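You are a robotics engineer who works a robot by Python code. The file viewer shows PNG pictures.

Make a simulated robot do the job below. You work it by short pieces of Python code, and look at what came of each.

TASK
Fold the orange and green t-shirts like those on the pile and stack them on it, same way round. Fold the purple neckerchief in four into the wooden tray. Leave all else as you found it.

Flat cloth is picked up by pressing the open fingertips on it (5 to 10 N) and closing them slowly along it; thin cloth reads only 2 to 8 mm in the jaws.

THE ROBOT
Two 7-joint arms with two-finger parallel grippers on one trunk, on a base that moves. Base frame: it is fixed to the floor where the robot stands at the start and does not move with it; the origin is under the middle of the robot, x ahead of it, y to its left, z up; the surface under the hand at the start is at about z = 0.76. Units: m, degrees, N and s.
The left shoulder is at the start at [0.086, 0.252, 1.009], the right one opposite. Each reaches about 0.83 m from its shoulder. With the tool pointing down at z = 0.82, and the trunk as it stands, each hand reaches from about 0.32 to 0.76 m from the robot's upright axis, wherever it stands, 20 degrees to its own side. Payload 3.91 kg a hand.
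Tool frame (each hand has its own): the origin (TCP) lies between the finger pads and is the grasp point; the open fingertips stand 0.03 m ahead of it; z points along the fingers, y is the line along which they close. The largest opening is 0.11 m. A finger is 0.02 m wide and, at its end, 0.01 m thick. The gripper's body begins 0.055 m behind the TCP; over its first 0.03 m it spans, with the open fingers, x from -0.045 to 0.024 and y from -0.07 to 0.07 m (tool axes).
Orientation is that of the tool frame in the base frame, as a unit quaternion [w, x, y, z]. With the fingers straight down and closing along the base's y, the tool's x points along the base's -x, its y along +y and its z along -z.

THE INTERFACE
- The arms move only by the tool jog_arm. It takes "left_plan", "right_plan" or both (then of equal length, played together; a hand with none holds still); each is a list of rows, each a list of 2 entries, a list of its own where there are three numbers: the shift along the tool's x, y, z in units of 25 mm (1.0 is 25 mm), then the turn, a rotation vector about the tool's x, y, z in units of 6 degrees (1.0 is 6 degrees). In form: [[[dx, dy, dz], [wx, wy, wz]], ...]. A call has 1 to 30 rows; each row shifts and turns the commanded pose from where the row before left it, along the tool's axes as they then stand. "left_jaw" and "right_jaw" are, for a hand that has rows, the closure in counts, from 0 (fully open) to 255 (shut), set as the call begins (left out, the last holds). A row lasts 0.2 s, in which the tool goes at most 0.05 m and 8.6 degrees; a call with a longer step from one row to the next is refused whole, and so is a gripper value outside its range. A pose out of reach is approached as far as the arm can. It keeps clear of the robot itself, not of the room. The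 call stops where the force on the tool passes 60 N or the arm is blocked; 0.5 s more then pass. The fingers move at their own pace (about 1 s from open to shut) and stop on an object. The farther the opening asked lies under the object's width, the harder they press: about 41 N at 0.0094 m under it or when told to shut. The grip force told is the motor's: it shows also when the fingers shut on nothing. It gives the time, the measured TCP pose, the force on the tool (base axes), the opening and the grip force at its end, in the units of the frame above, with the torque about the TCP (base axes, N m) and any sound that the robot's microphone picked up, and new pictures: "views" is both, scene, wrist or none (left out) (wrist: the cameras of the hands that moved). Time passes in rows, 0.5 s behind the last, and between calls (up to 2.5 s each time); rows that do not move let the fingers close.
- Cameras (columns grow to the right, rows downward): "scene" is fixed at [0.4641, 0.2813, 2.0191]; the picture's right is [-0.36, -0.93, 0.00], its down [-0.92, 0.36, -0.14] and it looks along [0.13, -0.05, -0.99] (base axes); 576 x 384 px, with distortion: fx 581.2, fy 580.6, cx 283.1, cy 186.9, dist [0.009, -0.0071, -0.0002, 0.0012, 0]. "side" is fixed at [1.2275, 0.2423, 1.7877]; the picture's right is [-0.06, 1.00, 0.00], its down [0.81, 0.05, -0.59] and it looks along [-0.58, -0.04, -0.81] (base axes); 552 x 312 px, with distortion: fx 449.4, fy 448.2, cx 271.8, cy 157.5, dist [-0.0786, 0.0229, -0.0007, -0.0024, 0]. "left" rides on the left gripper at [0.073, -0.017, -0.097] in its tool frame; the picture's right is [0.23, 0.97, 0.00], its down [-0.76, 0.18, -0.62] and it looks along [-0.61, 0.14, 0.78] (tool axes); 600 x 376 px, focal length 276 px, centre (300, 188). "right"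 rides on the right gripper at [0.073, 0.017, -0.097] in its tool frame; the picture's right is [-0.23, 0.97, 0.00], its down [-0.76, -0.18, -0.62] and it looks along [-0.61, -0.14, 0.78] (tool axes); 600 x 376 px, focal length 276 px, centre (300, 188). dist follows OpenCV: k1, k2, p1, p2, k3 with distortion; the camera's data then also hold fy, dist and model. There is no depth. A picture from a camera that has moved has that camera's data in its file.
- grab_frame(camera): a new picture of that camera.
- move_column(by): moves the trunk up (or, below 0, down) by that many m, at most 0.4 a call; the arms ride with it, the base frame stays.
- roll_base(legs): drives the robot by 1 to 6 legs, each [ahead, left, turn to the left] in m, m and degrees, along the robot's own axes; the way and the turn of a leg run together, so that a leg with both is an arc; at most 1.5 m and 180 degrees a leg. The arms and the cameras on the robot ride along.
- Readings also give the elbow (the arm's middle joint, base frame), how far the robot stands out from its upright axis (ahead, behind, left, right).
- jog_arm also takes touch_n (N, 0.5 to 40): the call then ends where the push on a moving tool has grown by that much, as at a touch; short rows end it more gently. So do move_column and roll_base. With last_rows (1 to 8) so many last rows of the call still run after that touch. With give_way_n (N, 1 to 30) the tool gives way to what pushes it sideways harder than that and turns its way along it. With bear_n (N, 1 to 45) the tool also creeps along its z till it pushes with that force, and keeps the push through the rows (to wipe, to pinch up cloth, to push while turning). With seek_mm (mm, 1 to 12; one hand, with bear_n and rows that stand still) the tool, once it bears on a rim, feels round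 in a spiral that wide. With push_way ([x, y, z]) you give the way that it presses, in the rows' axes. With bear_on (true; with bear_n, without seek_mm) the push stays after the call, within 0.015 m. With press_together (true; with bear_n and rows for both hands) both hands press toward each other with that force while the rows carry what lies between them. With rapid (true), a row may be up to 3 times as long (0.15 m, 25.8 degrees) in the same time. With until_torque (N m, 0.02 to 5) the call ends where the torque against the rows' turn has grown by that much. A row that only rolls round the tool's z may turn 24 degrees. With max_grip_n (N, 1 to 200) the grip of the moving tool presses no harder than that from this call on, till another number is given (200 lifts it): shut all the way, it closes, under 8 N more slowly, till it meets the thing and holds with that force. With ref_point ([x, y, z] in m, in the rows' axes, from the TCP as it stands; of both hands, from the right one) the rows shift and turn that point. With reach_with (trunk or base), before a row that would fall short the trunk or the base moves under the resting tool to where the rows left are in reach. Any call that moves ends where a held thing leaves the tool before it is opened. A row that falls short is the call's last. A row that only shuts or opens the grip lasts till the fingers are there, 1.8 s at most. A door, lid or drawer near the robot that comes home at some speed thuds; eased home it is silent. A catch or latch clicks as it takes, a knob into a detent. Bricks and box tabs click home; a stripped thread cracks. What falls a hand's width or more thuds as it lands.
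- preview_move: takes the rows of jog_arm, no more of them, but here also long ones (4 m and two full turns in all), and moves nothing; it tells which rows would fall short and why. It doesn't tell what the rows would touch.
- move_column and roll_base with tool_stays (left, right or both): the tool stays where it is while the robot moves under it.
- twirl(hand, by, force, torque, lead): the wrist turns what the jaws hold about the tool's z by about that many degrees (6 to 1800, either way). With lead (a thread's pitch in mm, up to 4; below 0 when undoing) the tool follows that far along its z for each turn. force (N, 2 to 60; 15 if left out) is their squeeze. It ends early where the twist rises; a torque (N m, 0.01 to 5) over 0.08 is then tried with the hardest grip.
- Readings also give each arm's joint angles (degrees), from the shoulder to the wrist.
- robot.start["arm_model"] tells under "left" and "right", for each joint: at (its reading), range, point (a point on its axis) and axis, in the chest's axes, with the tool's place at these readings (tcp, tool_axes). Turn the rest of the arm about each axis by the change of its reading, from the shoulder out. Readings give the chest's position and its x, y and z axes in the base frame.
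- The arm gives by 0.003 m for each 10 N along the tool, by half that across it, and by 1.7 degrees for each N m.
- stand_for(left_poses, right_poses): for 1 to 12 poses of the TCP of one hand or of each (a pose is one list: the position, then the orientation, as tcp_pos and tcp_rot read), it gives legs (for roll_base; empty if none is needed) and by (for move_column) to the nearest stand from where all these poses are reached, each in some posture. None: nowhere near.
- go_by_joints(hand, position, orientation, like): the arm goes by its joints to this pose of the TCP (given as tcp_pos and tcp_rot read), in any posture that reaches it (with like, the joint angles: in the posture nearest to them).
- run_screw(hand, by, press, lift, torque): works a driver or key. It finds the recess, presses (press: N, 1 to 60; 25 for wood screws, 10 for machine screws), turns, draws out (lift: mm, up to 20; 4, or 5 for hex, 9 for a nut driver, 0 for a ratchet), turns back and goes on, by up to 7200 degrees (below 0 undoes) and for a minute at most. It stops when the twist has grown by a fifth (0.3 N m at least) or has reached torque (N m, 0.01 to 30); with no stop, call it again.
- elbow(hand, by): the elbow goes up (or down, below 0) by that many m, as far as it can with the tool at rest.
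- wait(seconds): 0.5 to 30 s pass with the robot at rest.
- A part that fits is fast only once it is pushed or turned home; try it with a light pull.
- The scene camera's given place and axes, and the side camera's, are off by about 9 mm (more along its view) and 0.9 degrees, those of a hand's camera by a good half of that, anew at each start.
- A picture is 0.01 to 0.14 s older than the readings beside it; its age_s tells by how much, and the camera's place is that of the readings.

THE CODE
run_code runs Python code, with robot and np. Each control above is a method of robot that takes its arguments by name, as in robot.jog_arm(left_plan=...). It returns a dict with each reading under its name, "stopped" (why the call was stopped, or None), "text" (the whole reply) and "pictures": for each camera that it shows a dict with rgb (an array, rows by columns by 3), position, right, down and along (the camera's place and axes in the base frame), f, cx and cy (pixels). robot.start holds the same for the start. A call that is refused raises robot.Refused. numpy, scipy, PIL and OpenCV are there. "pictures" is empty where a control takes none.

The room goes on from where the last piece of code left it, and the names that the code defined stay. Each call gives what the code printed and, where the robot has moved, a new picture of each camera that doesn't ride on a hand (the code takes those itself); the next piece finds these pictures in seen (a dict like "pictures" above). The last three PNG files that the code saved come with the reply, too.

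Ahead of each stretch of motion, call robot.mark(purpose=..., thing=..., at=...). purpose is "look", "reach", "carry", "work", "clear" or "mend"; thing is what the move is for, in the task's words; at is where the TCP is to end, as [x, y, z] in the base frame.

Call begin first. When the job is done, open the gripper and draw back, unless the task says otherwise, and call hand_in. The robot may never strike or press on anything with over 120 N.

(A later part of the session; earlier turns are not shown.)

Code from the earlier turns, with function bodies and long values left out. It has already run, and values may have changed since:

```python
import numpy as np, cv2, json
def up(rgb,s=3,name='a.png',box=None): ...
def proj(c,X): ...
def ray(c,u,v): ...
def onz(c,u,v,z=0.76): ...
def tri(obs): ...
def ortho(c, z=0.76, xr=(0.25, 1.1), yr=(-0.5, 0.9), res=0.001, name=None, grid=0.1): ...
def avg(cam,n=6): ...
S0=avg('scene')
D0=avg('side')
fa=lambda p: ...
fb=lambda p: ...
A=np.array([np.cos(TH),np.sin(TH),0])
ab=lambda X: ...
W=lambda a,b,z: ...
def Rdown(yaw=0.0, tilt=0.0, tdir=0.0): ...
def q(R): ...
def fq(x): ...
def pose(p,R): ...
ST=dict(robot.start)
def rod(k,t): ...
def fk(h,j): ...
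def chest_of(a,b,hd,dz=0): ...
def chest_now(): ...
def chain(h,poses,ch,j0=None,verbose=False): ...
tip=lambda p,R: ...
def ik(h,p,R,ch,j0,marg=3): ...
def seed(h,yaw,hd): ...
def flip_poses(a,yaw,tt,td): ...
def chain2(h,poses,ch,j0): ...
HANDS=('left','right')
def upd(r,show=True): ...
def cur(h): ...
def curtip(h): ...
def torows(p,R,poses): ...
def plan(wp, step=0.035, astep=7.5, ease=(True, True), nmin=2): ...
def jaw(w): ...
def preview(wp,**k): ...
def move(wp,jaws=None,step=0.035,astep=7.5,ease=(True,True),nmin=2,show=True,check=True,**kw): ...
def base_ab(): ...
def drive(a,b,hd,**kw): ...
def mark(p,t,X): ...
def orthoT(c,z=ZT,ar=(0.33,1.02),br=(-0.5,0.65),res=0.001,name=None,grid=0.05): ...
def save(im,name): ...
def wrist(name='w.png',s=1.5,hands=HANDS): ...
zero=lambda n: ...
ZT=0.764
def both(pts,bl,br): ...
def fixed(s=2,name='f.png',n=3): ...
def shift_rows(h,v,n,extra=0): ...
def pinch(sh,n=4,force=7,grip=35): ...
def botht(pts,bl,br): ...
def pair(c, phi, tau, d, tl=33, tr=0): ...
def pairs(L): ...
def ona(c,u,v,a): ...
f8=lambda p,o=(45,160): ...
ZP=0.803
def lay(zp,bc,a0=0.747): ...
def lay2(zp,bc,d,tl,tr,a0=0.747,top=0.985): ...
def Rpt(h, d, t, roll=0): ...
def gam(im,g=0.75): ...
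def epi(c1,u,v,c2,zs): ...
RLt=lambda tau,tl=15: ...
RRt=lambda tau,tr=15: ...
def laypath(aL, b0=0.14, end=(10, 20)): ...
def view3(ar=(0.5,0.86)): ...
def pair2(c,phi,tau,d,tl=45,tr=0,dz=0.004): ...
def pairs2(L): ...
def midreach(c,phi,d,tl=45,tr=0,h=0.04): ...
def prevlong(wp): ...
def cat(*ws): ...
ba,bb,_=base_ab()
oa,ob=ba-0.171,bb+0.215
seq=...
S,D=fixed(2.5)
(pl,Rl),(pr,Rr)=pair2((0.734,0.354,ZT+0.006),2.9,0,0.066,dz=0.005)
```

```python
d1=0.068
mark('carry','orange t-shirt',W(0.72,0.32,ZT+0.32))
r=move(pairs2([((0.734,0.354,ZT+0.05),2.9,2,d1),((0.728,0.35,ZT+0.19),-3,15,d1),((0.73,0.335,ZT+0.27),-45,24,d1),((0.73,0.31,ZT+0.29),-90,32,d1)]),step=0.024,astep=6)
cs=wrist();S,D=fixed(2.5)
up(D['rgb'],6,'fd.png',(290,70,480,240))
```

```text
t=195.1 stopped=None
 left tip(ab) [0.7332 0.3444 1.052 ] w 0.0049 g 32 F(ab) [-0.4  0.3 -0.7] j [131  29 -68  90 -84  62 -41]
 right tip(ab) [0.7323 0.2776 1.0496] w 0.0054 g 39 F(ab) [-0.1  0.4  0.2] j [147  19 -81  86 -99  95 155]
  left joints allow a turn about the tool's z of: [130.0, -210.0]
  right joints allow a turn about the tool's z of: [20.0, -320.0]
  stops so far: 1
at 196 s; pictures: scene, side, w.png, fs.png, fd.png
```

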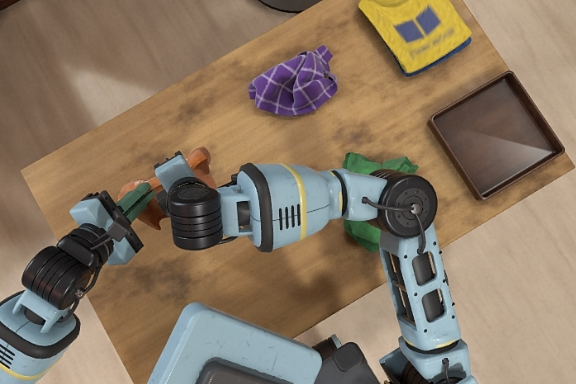

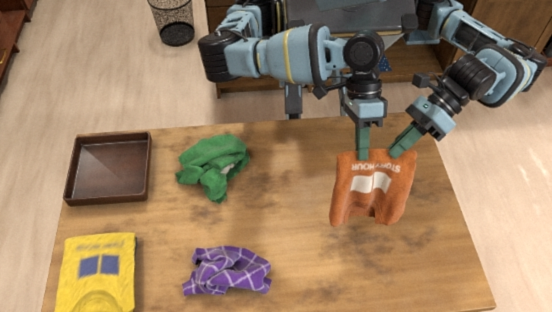

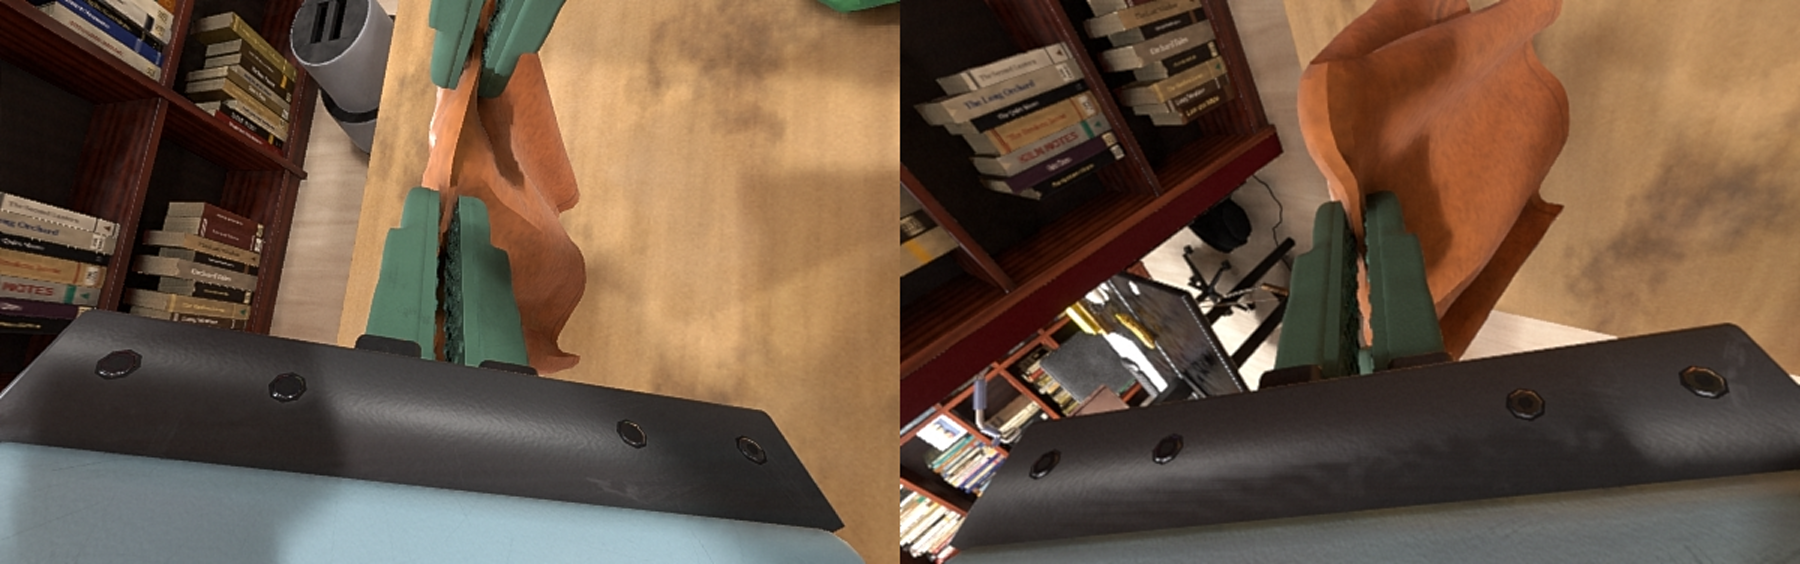

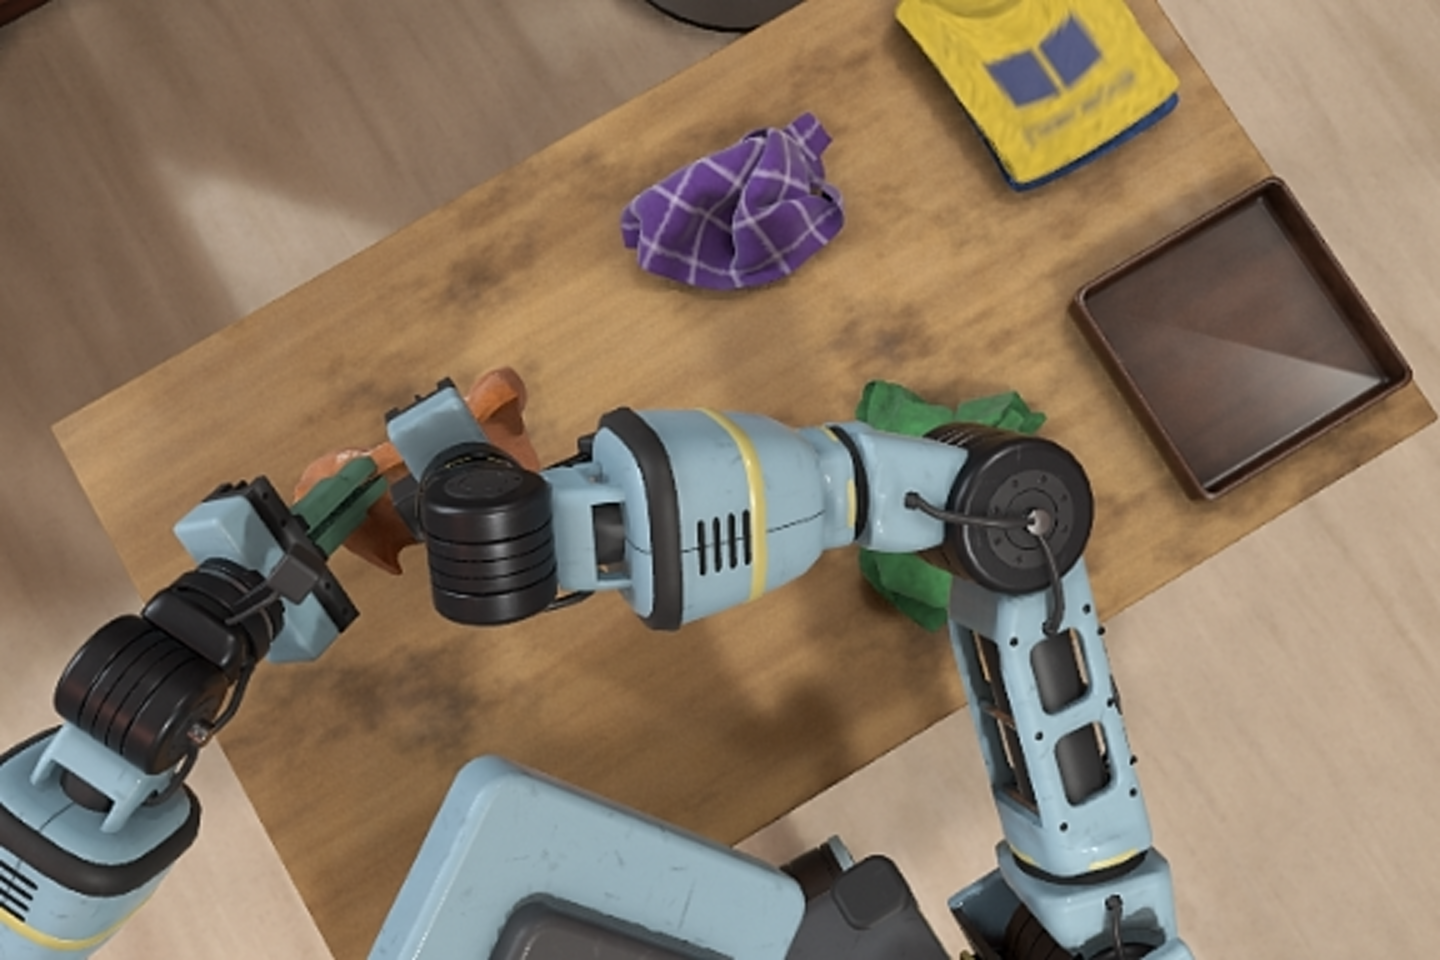

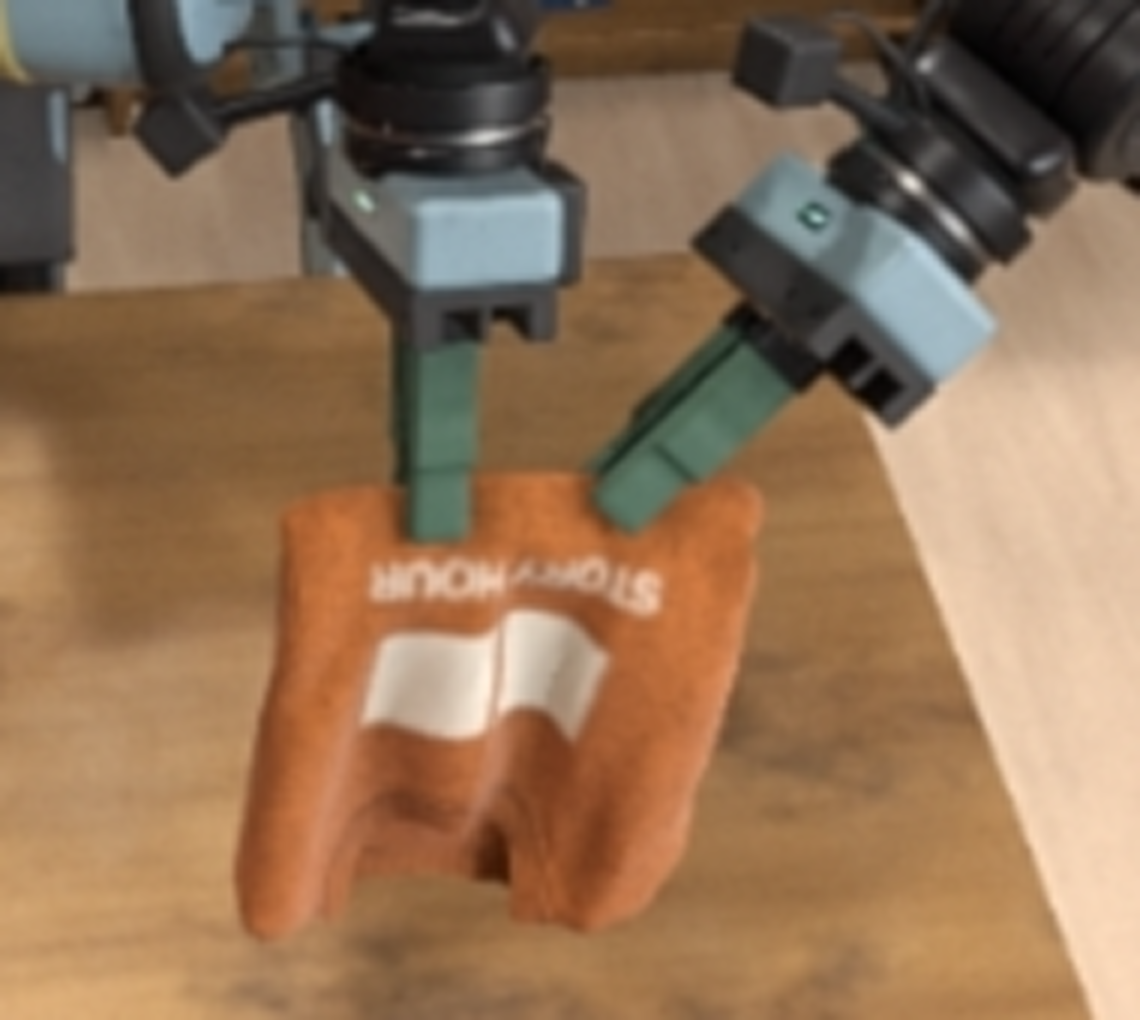

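```python
mark('carry','orange t-shirt',W(0.73,-0.322,ZP+0.04))
r=drive(0.16,-0.195,0)
def lay3(zp,bc,d,a0=0.747,top=0.985,tl=45,tr=0):
    return pairs2([((0.90,bc+0.02,zp+0.25),-90,44,d,tl,tr),((top,bc+0.003,zp+0.226),-89,58,d,tl,tr),((top-0.035,bc+0.002,zp+0.185),-89,53,d,tl,tr),((0.856,bc,zp+0.10),-89,40,d,tl,tr),((a0+0.04,bc,zp+0.048),-89,32,d,tl,tr),((a0,bc,zp+0.022),-89,30,d,tl,tr)])
preview(lay3(ZP,-0.322,d1),step=0.022)
r=move(lay3(ZP,-0.322,d1),step=0.022)
def pileview(z=0.82):
    global cs,S,D
    cs=wrist();S,D=fixed(2.5)
    k=dict(ar=(0.68,1.0),br=(-0.48,-0.16),res=0.0006,grid=0.02)
    save(np.vstack([np.hstack([orthoT(S,z,**k),orthoT(D,z,**k),orthoT(D0,0.80,**k)]),np.hstack([orthoT(cs['left'],z,**k),orthoT(cs['right'],z,**k),orthoT(S0,0.80,**k)])]),'o.png')
    wrist();up(D['rgb'],6,'fd.png',(0,150,220,312))
pileview()
```

```text
t=201.0 stopped=None
 left tip(ab) [ 0.778  -0.1928  1.0528] w 0.0051 g 32 F(ab) [-0.4  0.4 -0.9] j [131  29 -68  89 -84  62 -41]
 right tip(ab) [ 0.7762 -0.2592  1.0503] w 0.0054 g 39 F(ab) [-0.3  0.2  0.2] j [147  19 -81  86 -99  95 155]
  stops so far: 1
base [ 0.159 -0.19   0.1  ] [0.64, 0.32, 0.46, 0.4]
rows 27 every row is in reach
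t=207.0 stopped=None
 left tip(ab) [ 0.7409 -0.2874  0.8304] w 0.0048 g 32 F(ab) [-0.3  0.2 -0.1] j [ 112   22  -82   98 -115   44  -21]
 right tip(ab) [ 0.7479 -0.3569  0.8248] w 0.0053 g 38 F(ab) [0.2 0.2 0.6] j [ 127   41  -92  113 -118   79  164]
  left joints allow a turn about the tool's z of: [240.0, -230.0]
  right joints allow a turn about the tool's z of: [10.0, -350.0]
  stops so far: 1
at 207 s; pictures: scene, side, o.png, w.png, fd.png
```

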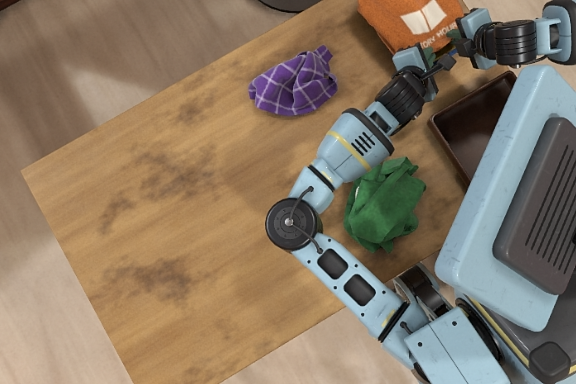

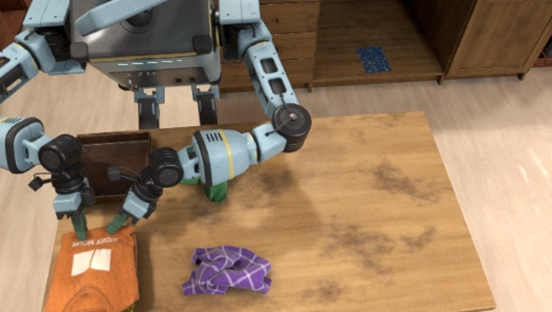

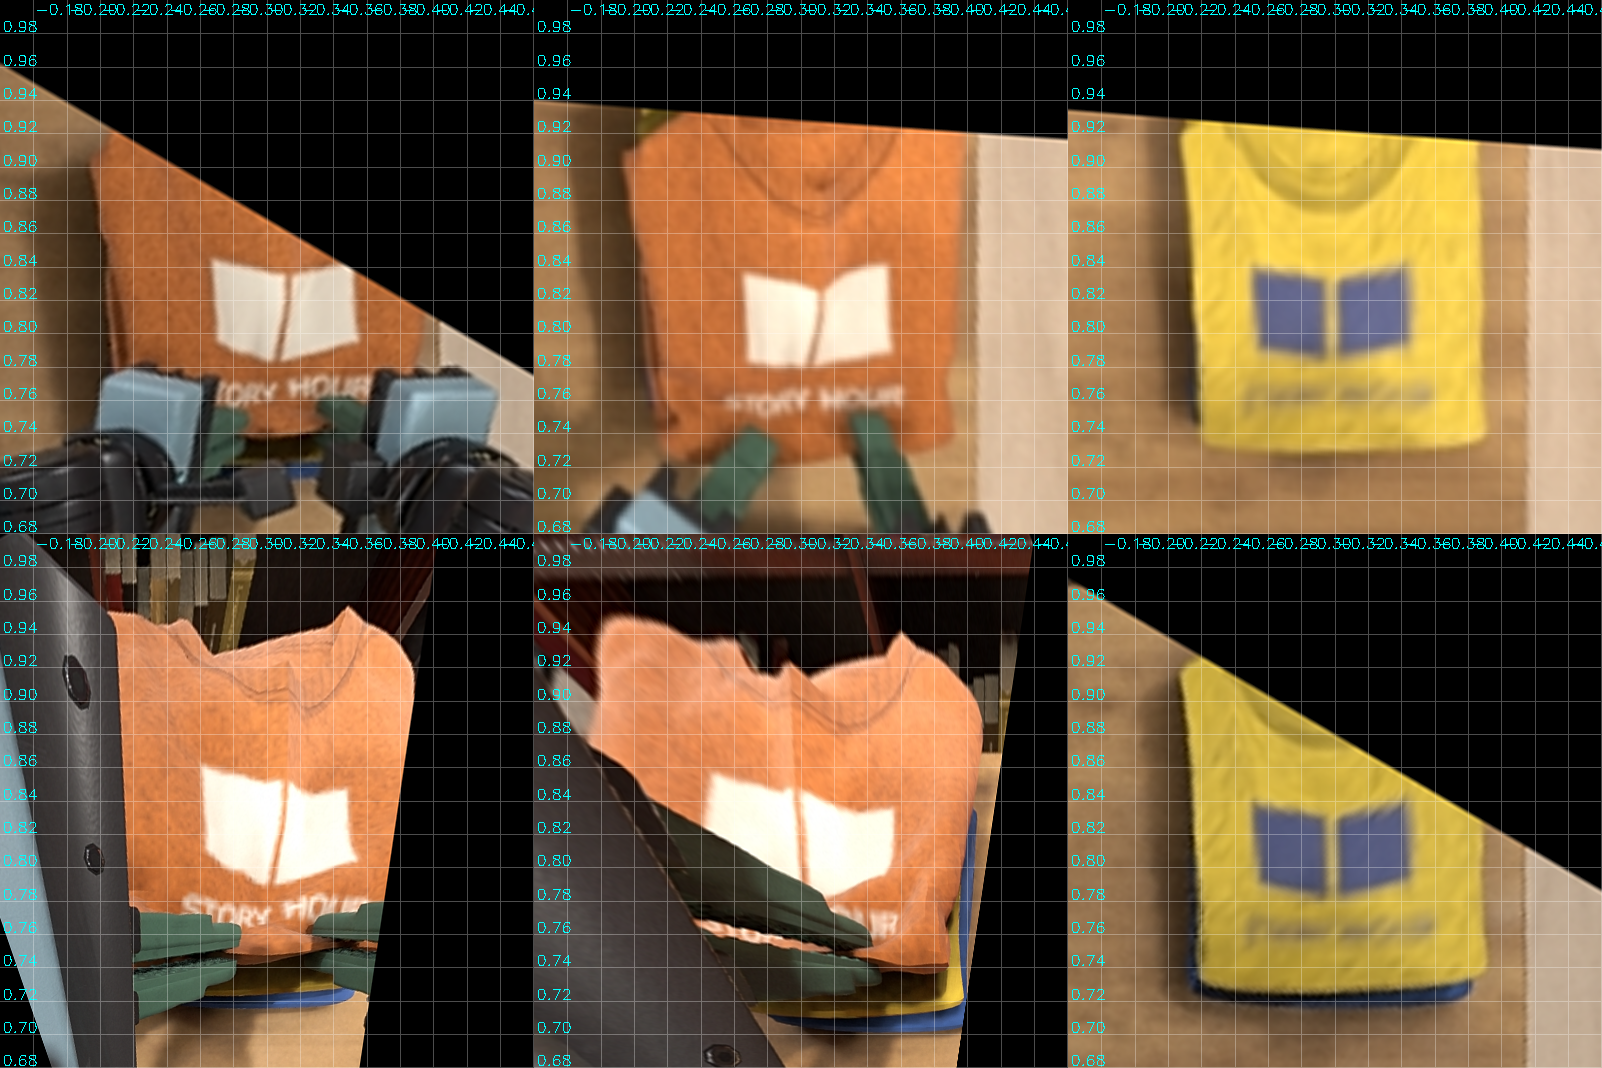

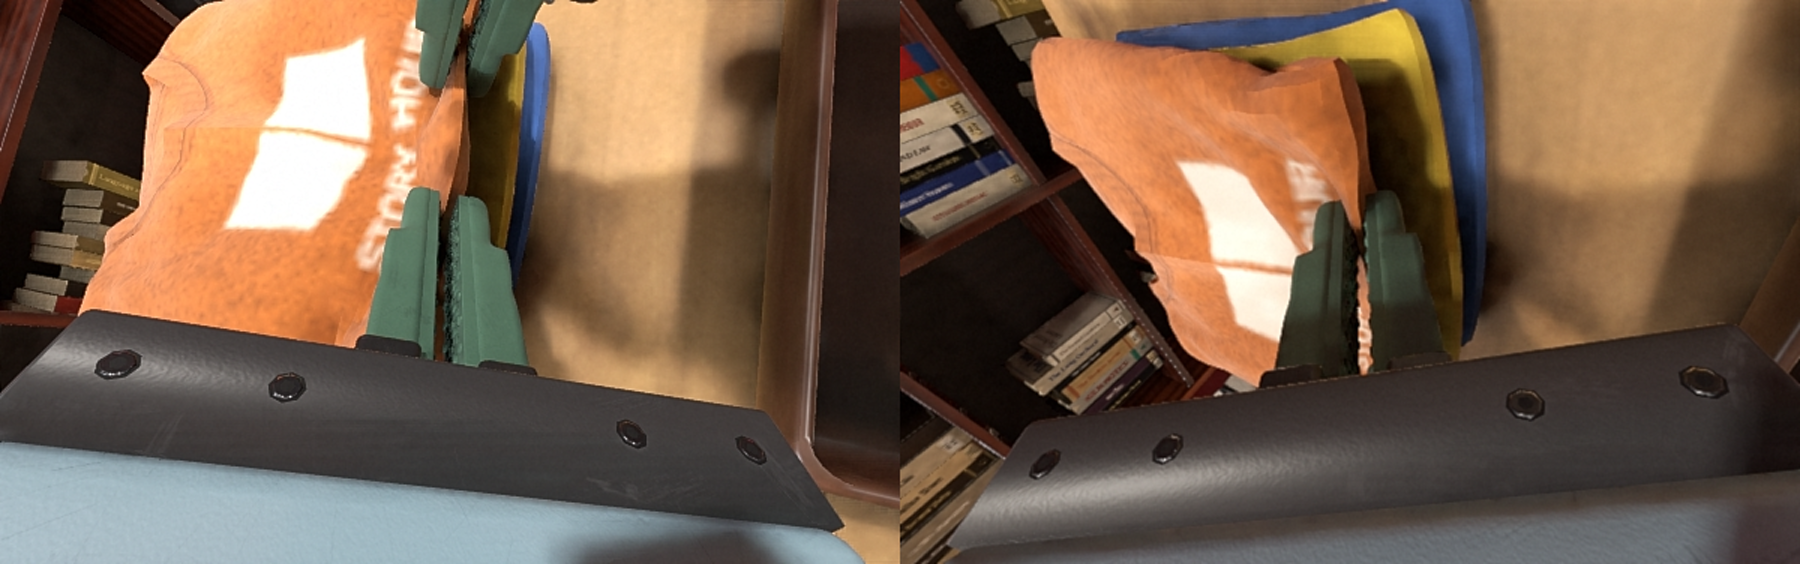

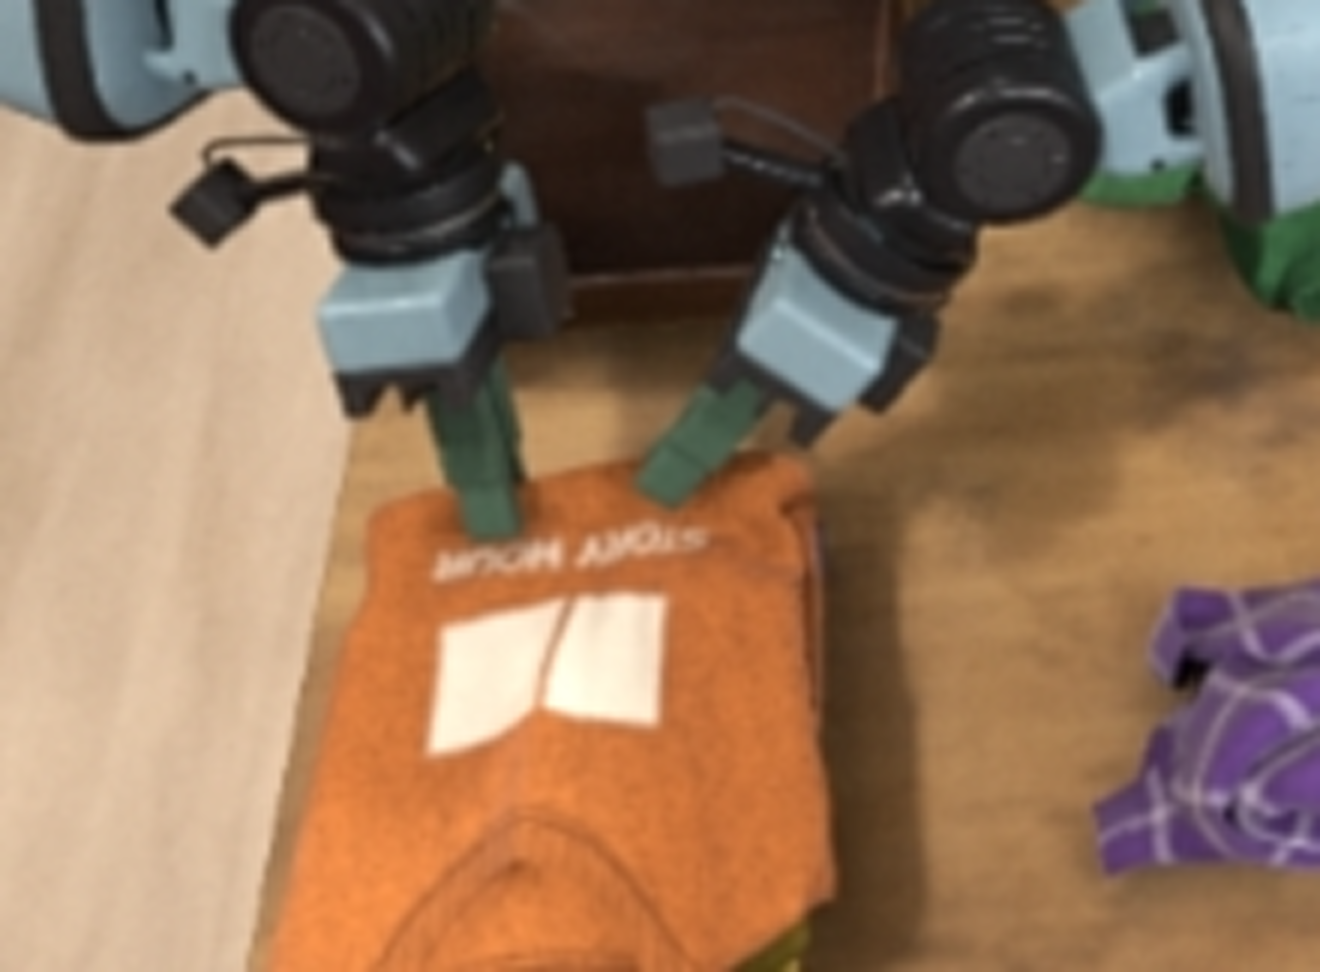

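```python
import inspect
for h in HANDS: print(h,ab(curtip(h)).round(3))
print({k:ST[k] for k in ST if 'joint' in k})
pl,pr=ab(curtip('left')),ab(curtip('right'))
Rl,Rr=cur('left')[1],cur('right')[1]
w1={'left':[(W(pl[0]-0.014,pl[1],pl[2]+0.002),Rl)],'right':[(W(pr[0]-0.014,pr[1],pr[2]+0.002),Rr)]}
w2={'left':[(W(pl[0]-0.045,pl[1]+0.015,pl[2]+0.035),Rl),(W(0.66,-0.16,0.95),Rdown(130,30,-30)),(W(0.63,-0.02,1.0),Rdown(120,20,-30))],
    'right':[(W(pr[0]-0.045,pr[1]-0.005,pr[2]+0.035),Rr),(W(0.66,-0.39,0.95),Rdown(-235,25,0)),(W(0.63,-0.38,1.0),Rdown(-190,20,0))]}
prevlong({h:w1[h]+w2[h] for h in HANDS})
print(ST['text'])
```

```text
left [ 0.741 -0.287  0.83 ]
right [ 0.748 -0.357  0.825]
{'left_joint angles': [111.9, 21.8, -82.2, 98.2, -115.4, 43.9, -21.3], 'right_joint angles': [126.6, 41.1, -92.1, 112.6, -117.8, 79.2, 163.5], "left joints allow a turn about the tool's z of": [240.0, -230.0], "right joints allow a turn about the tool's z of": [10.0, -350.0]}
every row is in reach
t: 0.0
left_tcp_pos: [0.5023, 0.3242, 0.9224]
left_tcp_rot: [0.001, -0.004, 1.0, -0.001]
left_contact_force: [0.0, 0.0, 0.0]
left_ft_torque: [0.0, 0.0, 0.0]
left_width: 0.11
left_gripper_force: 0.1
left_joint angles: [141.7, 59.7, -93.4, 105.7, -79.0, 98.1, -133.0]
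left_elbow: [0.272, 0.5241, 1.063]
right_tcp_pos: [0.5091, -0.0905, 0.934]
right_tcp_rot: [0.003, 0.003, 1.0, -0.002]
right_contact_force: [0.0, 0.0, 0.0]
right_ft_torque: [0.0, 0.0, 0.0]
right_width: 0.11
right_gripper_force: 0.1
right_joint angles: [137.2, 26.1, -85.8, 97.8, -78.4, 97.9, -106.7]
right_elbow: [0.3909, -0.371, 1.076]
trunk travel left (down, up): [-0.269, 0.245]
robot x, y, heading: [-0.0008, -0.0004, -0.3]
stands out: [0.55, 0.32, 0.59, 0.43]
chest position: [0.0696, 0.0, 1.0209]
chest axes: [[0.8169, 0.0, -0.5768], [0.0, 1.0, 0.0], [0.5768, 0.0, 0.8169]]
at 207 s; pictures: scene, side
```

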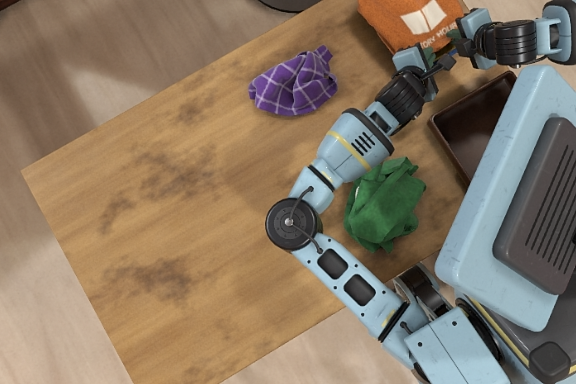

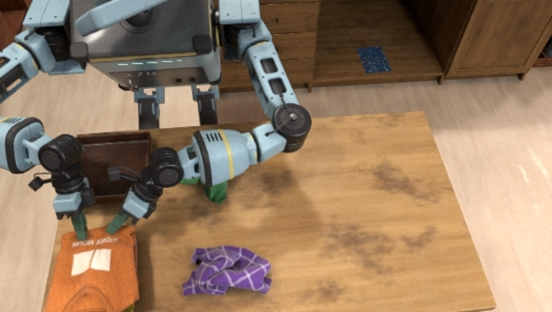

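```python
mark('clear','orange t-shirt',W(0.63,-0.02,1.0))
move(w1,jaws={'left':0.036,'right':0.036},step=0.004,nmin=4,show=False)
move(w2)
pileview(0.82)
```

```text
t=212.0 stopped=None
 left tip(ab) [ 0.6281 -0.0199  0.9983] w 0.0359 g 0 F(ab) [-0.2  0.1  0. ] j [133  46 -61 119 -82 102  15]
 right tip(ab) [ 0.6289 -0.3797  1.    ] w 0.0354 g 0 F(ab) [-0.3  0.1  0.3] j [148  46 -79 120 -82 100  85]
  left joints allow a turn about the tool's z of: [180.0, -160.0]
  right joints allow a turn about the tool's z of: [90.0, -250.0]
  stops so far: 1
at 212 s; pictures: scene, side, o.png, w.png, fd.png
```

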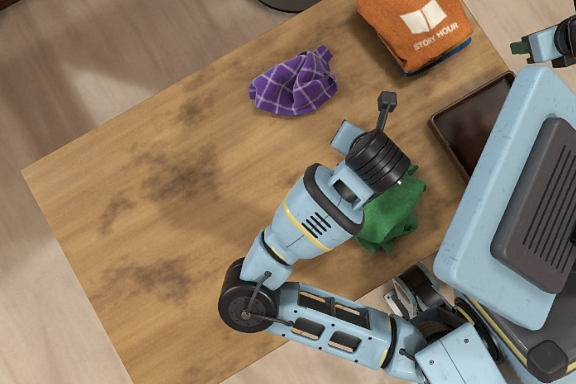

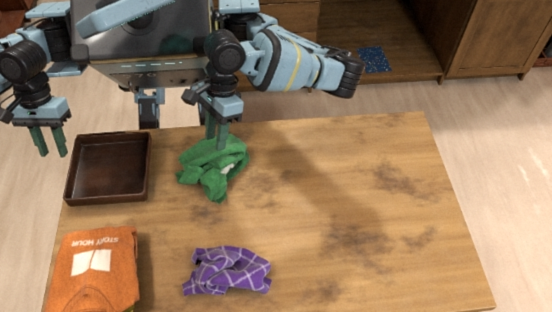

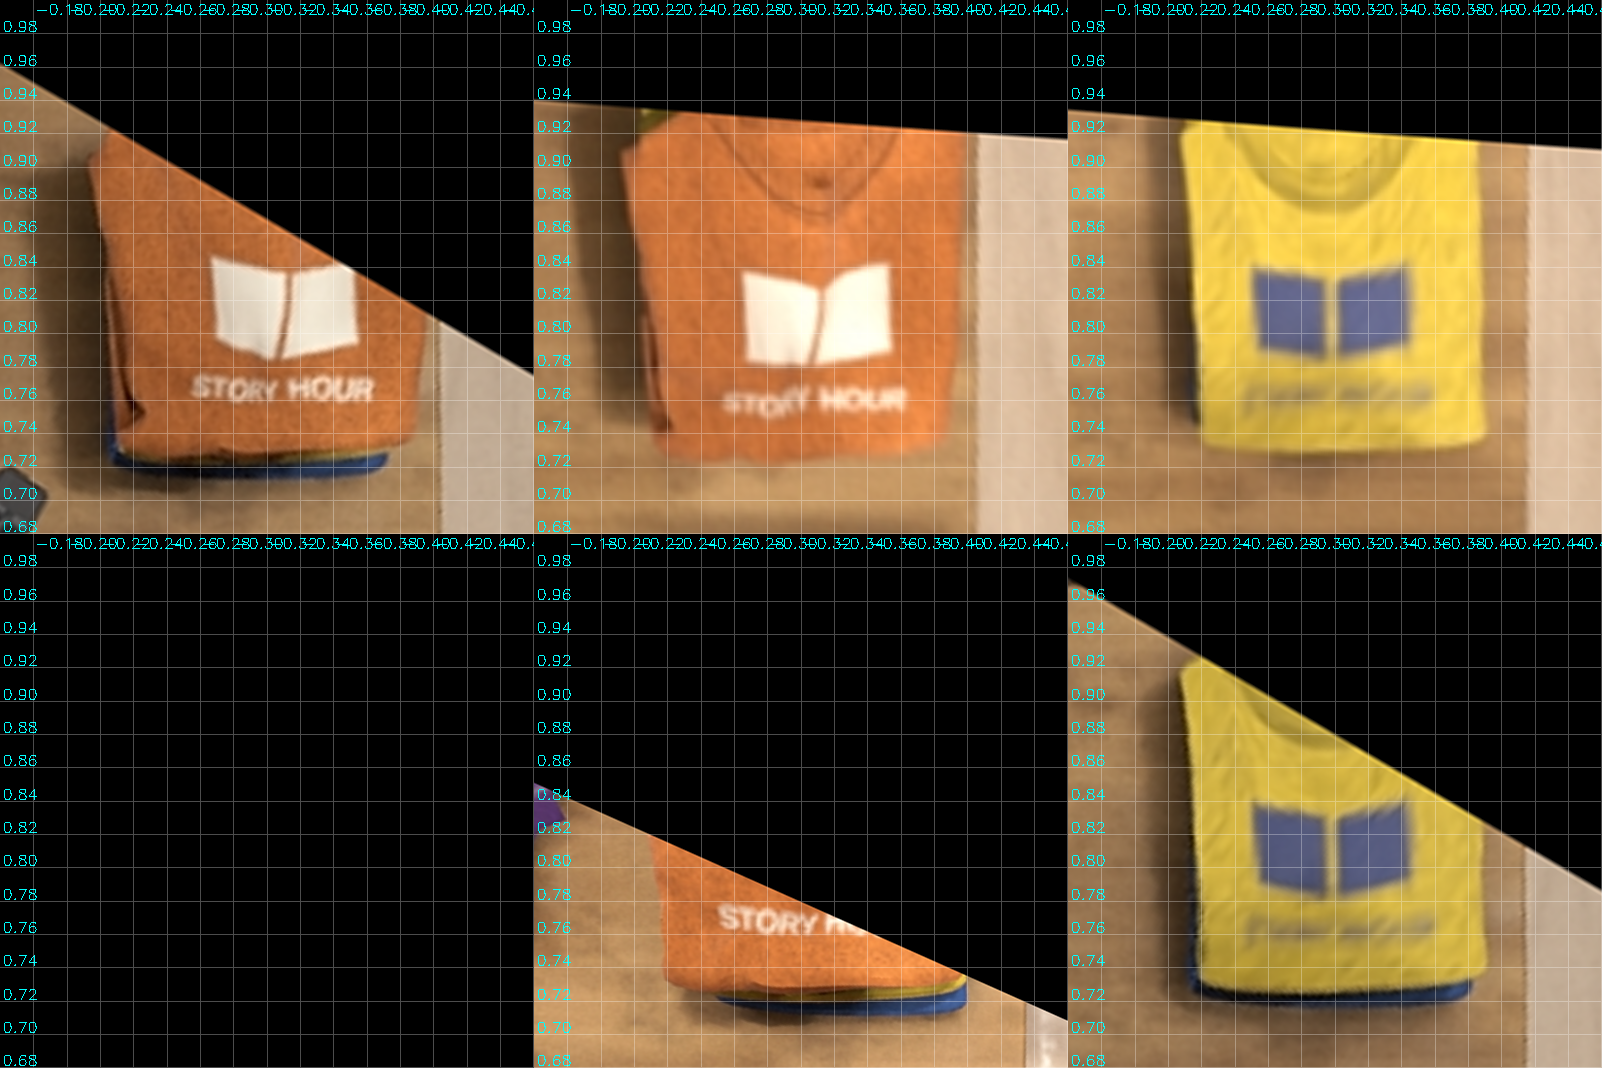

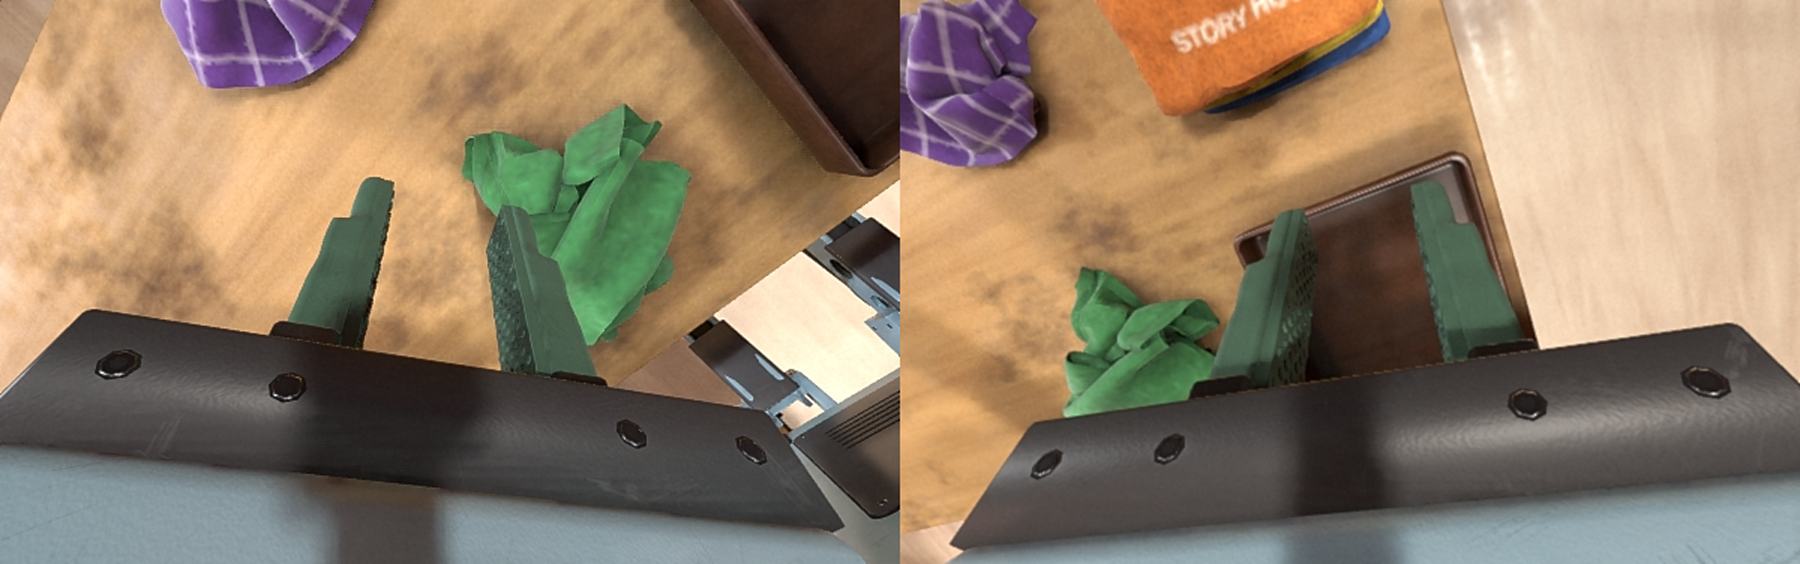

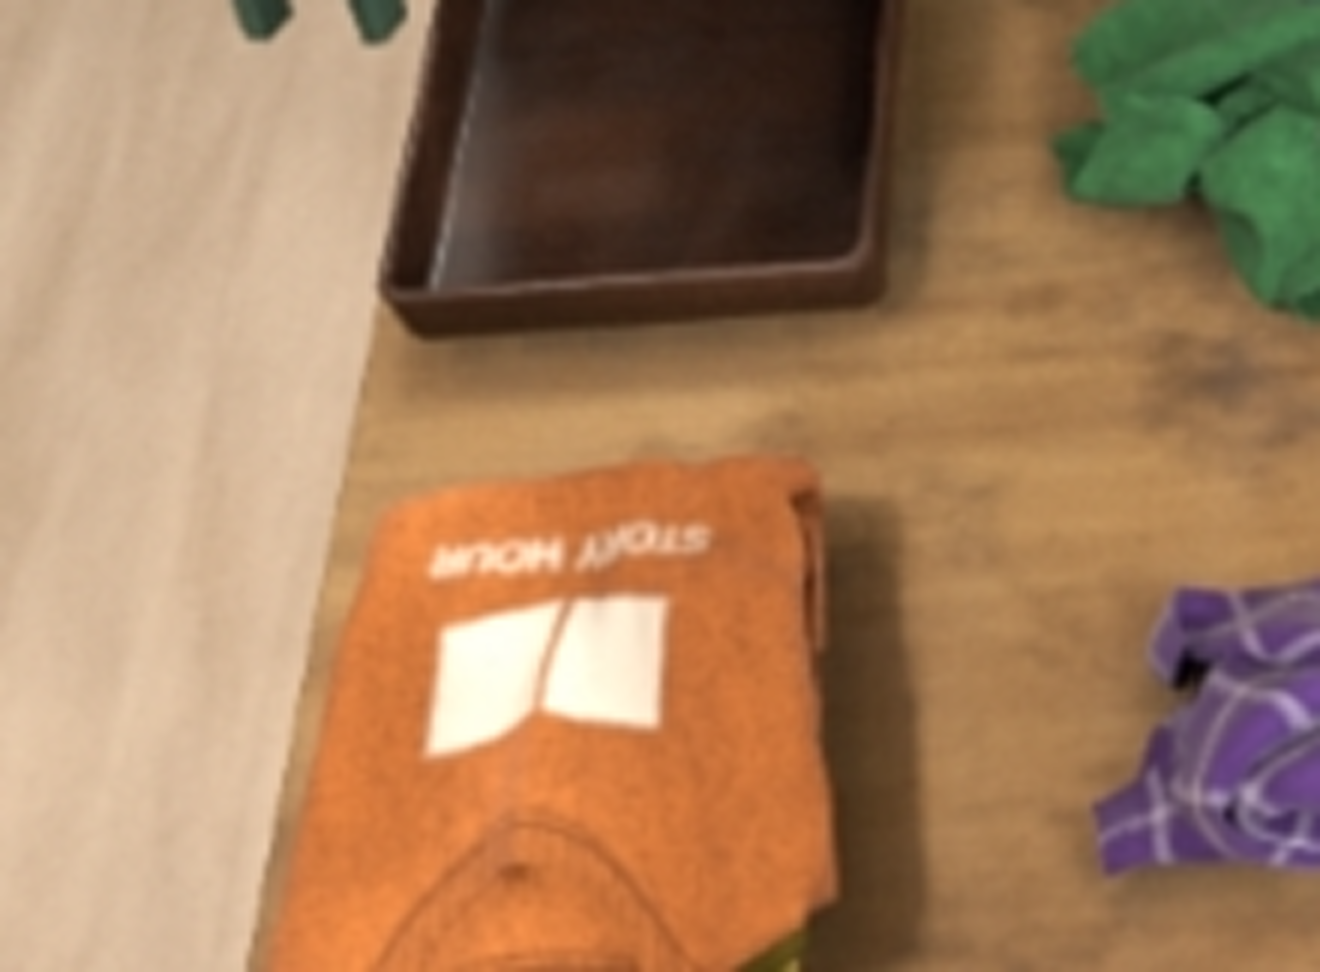

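```python
cl=avg('left',4);cr=avg('right',4);S=avg('scene',6);D=avg('side',6)
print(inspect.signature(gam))
up(cl['rgb'],6,'a.png',(290,55,480,245))
up(cr['rgb'],8,'b.png',(95,165,225,290))
a1=cv2.resize(S['rgb'][145:265,330:440],None,fx=7,fy=7,interpolation=cv2.INTER_CUBIC)
a0=cv2.resize(S0['rgb'][145:265,330:440],None,fx=7,fy=7,interpolation=cv2.INTER_CUBIC)
save(np.hstack([a1,a0]),'c.png')
```

```text
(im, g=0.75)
at 212 s; pictures: a.png, b.png, c.png
```

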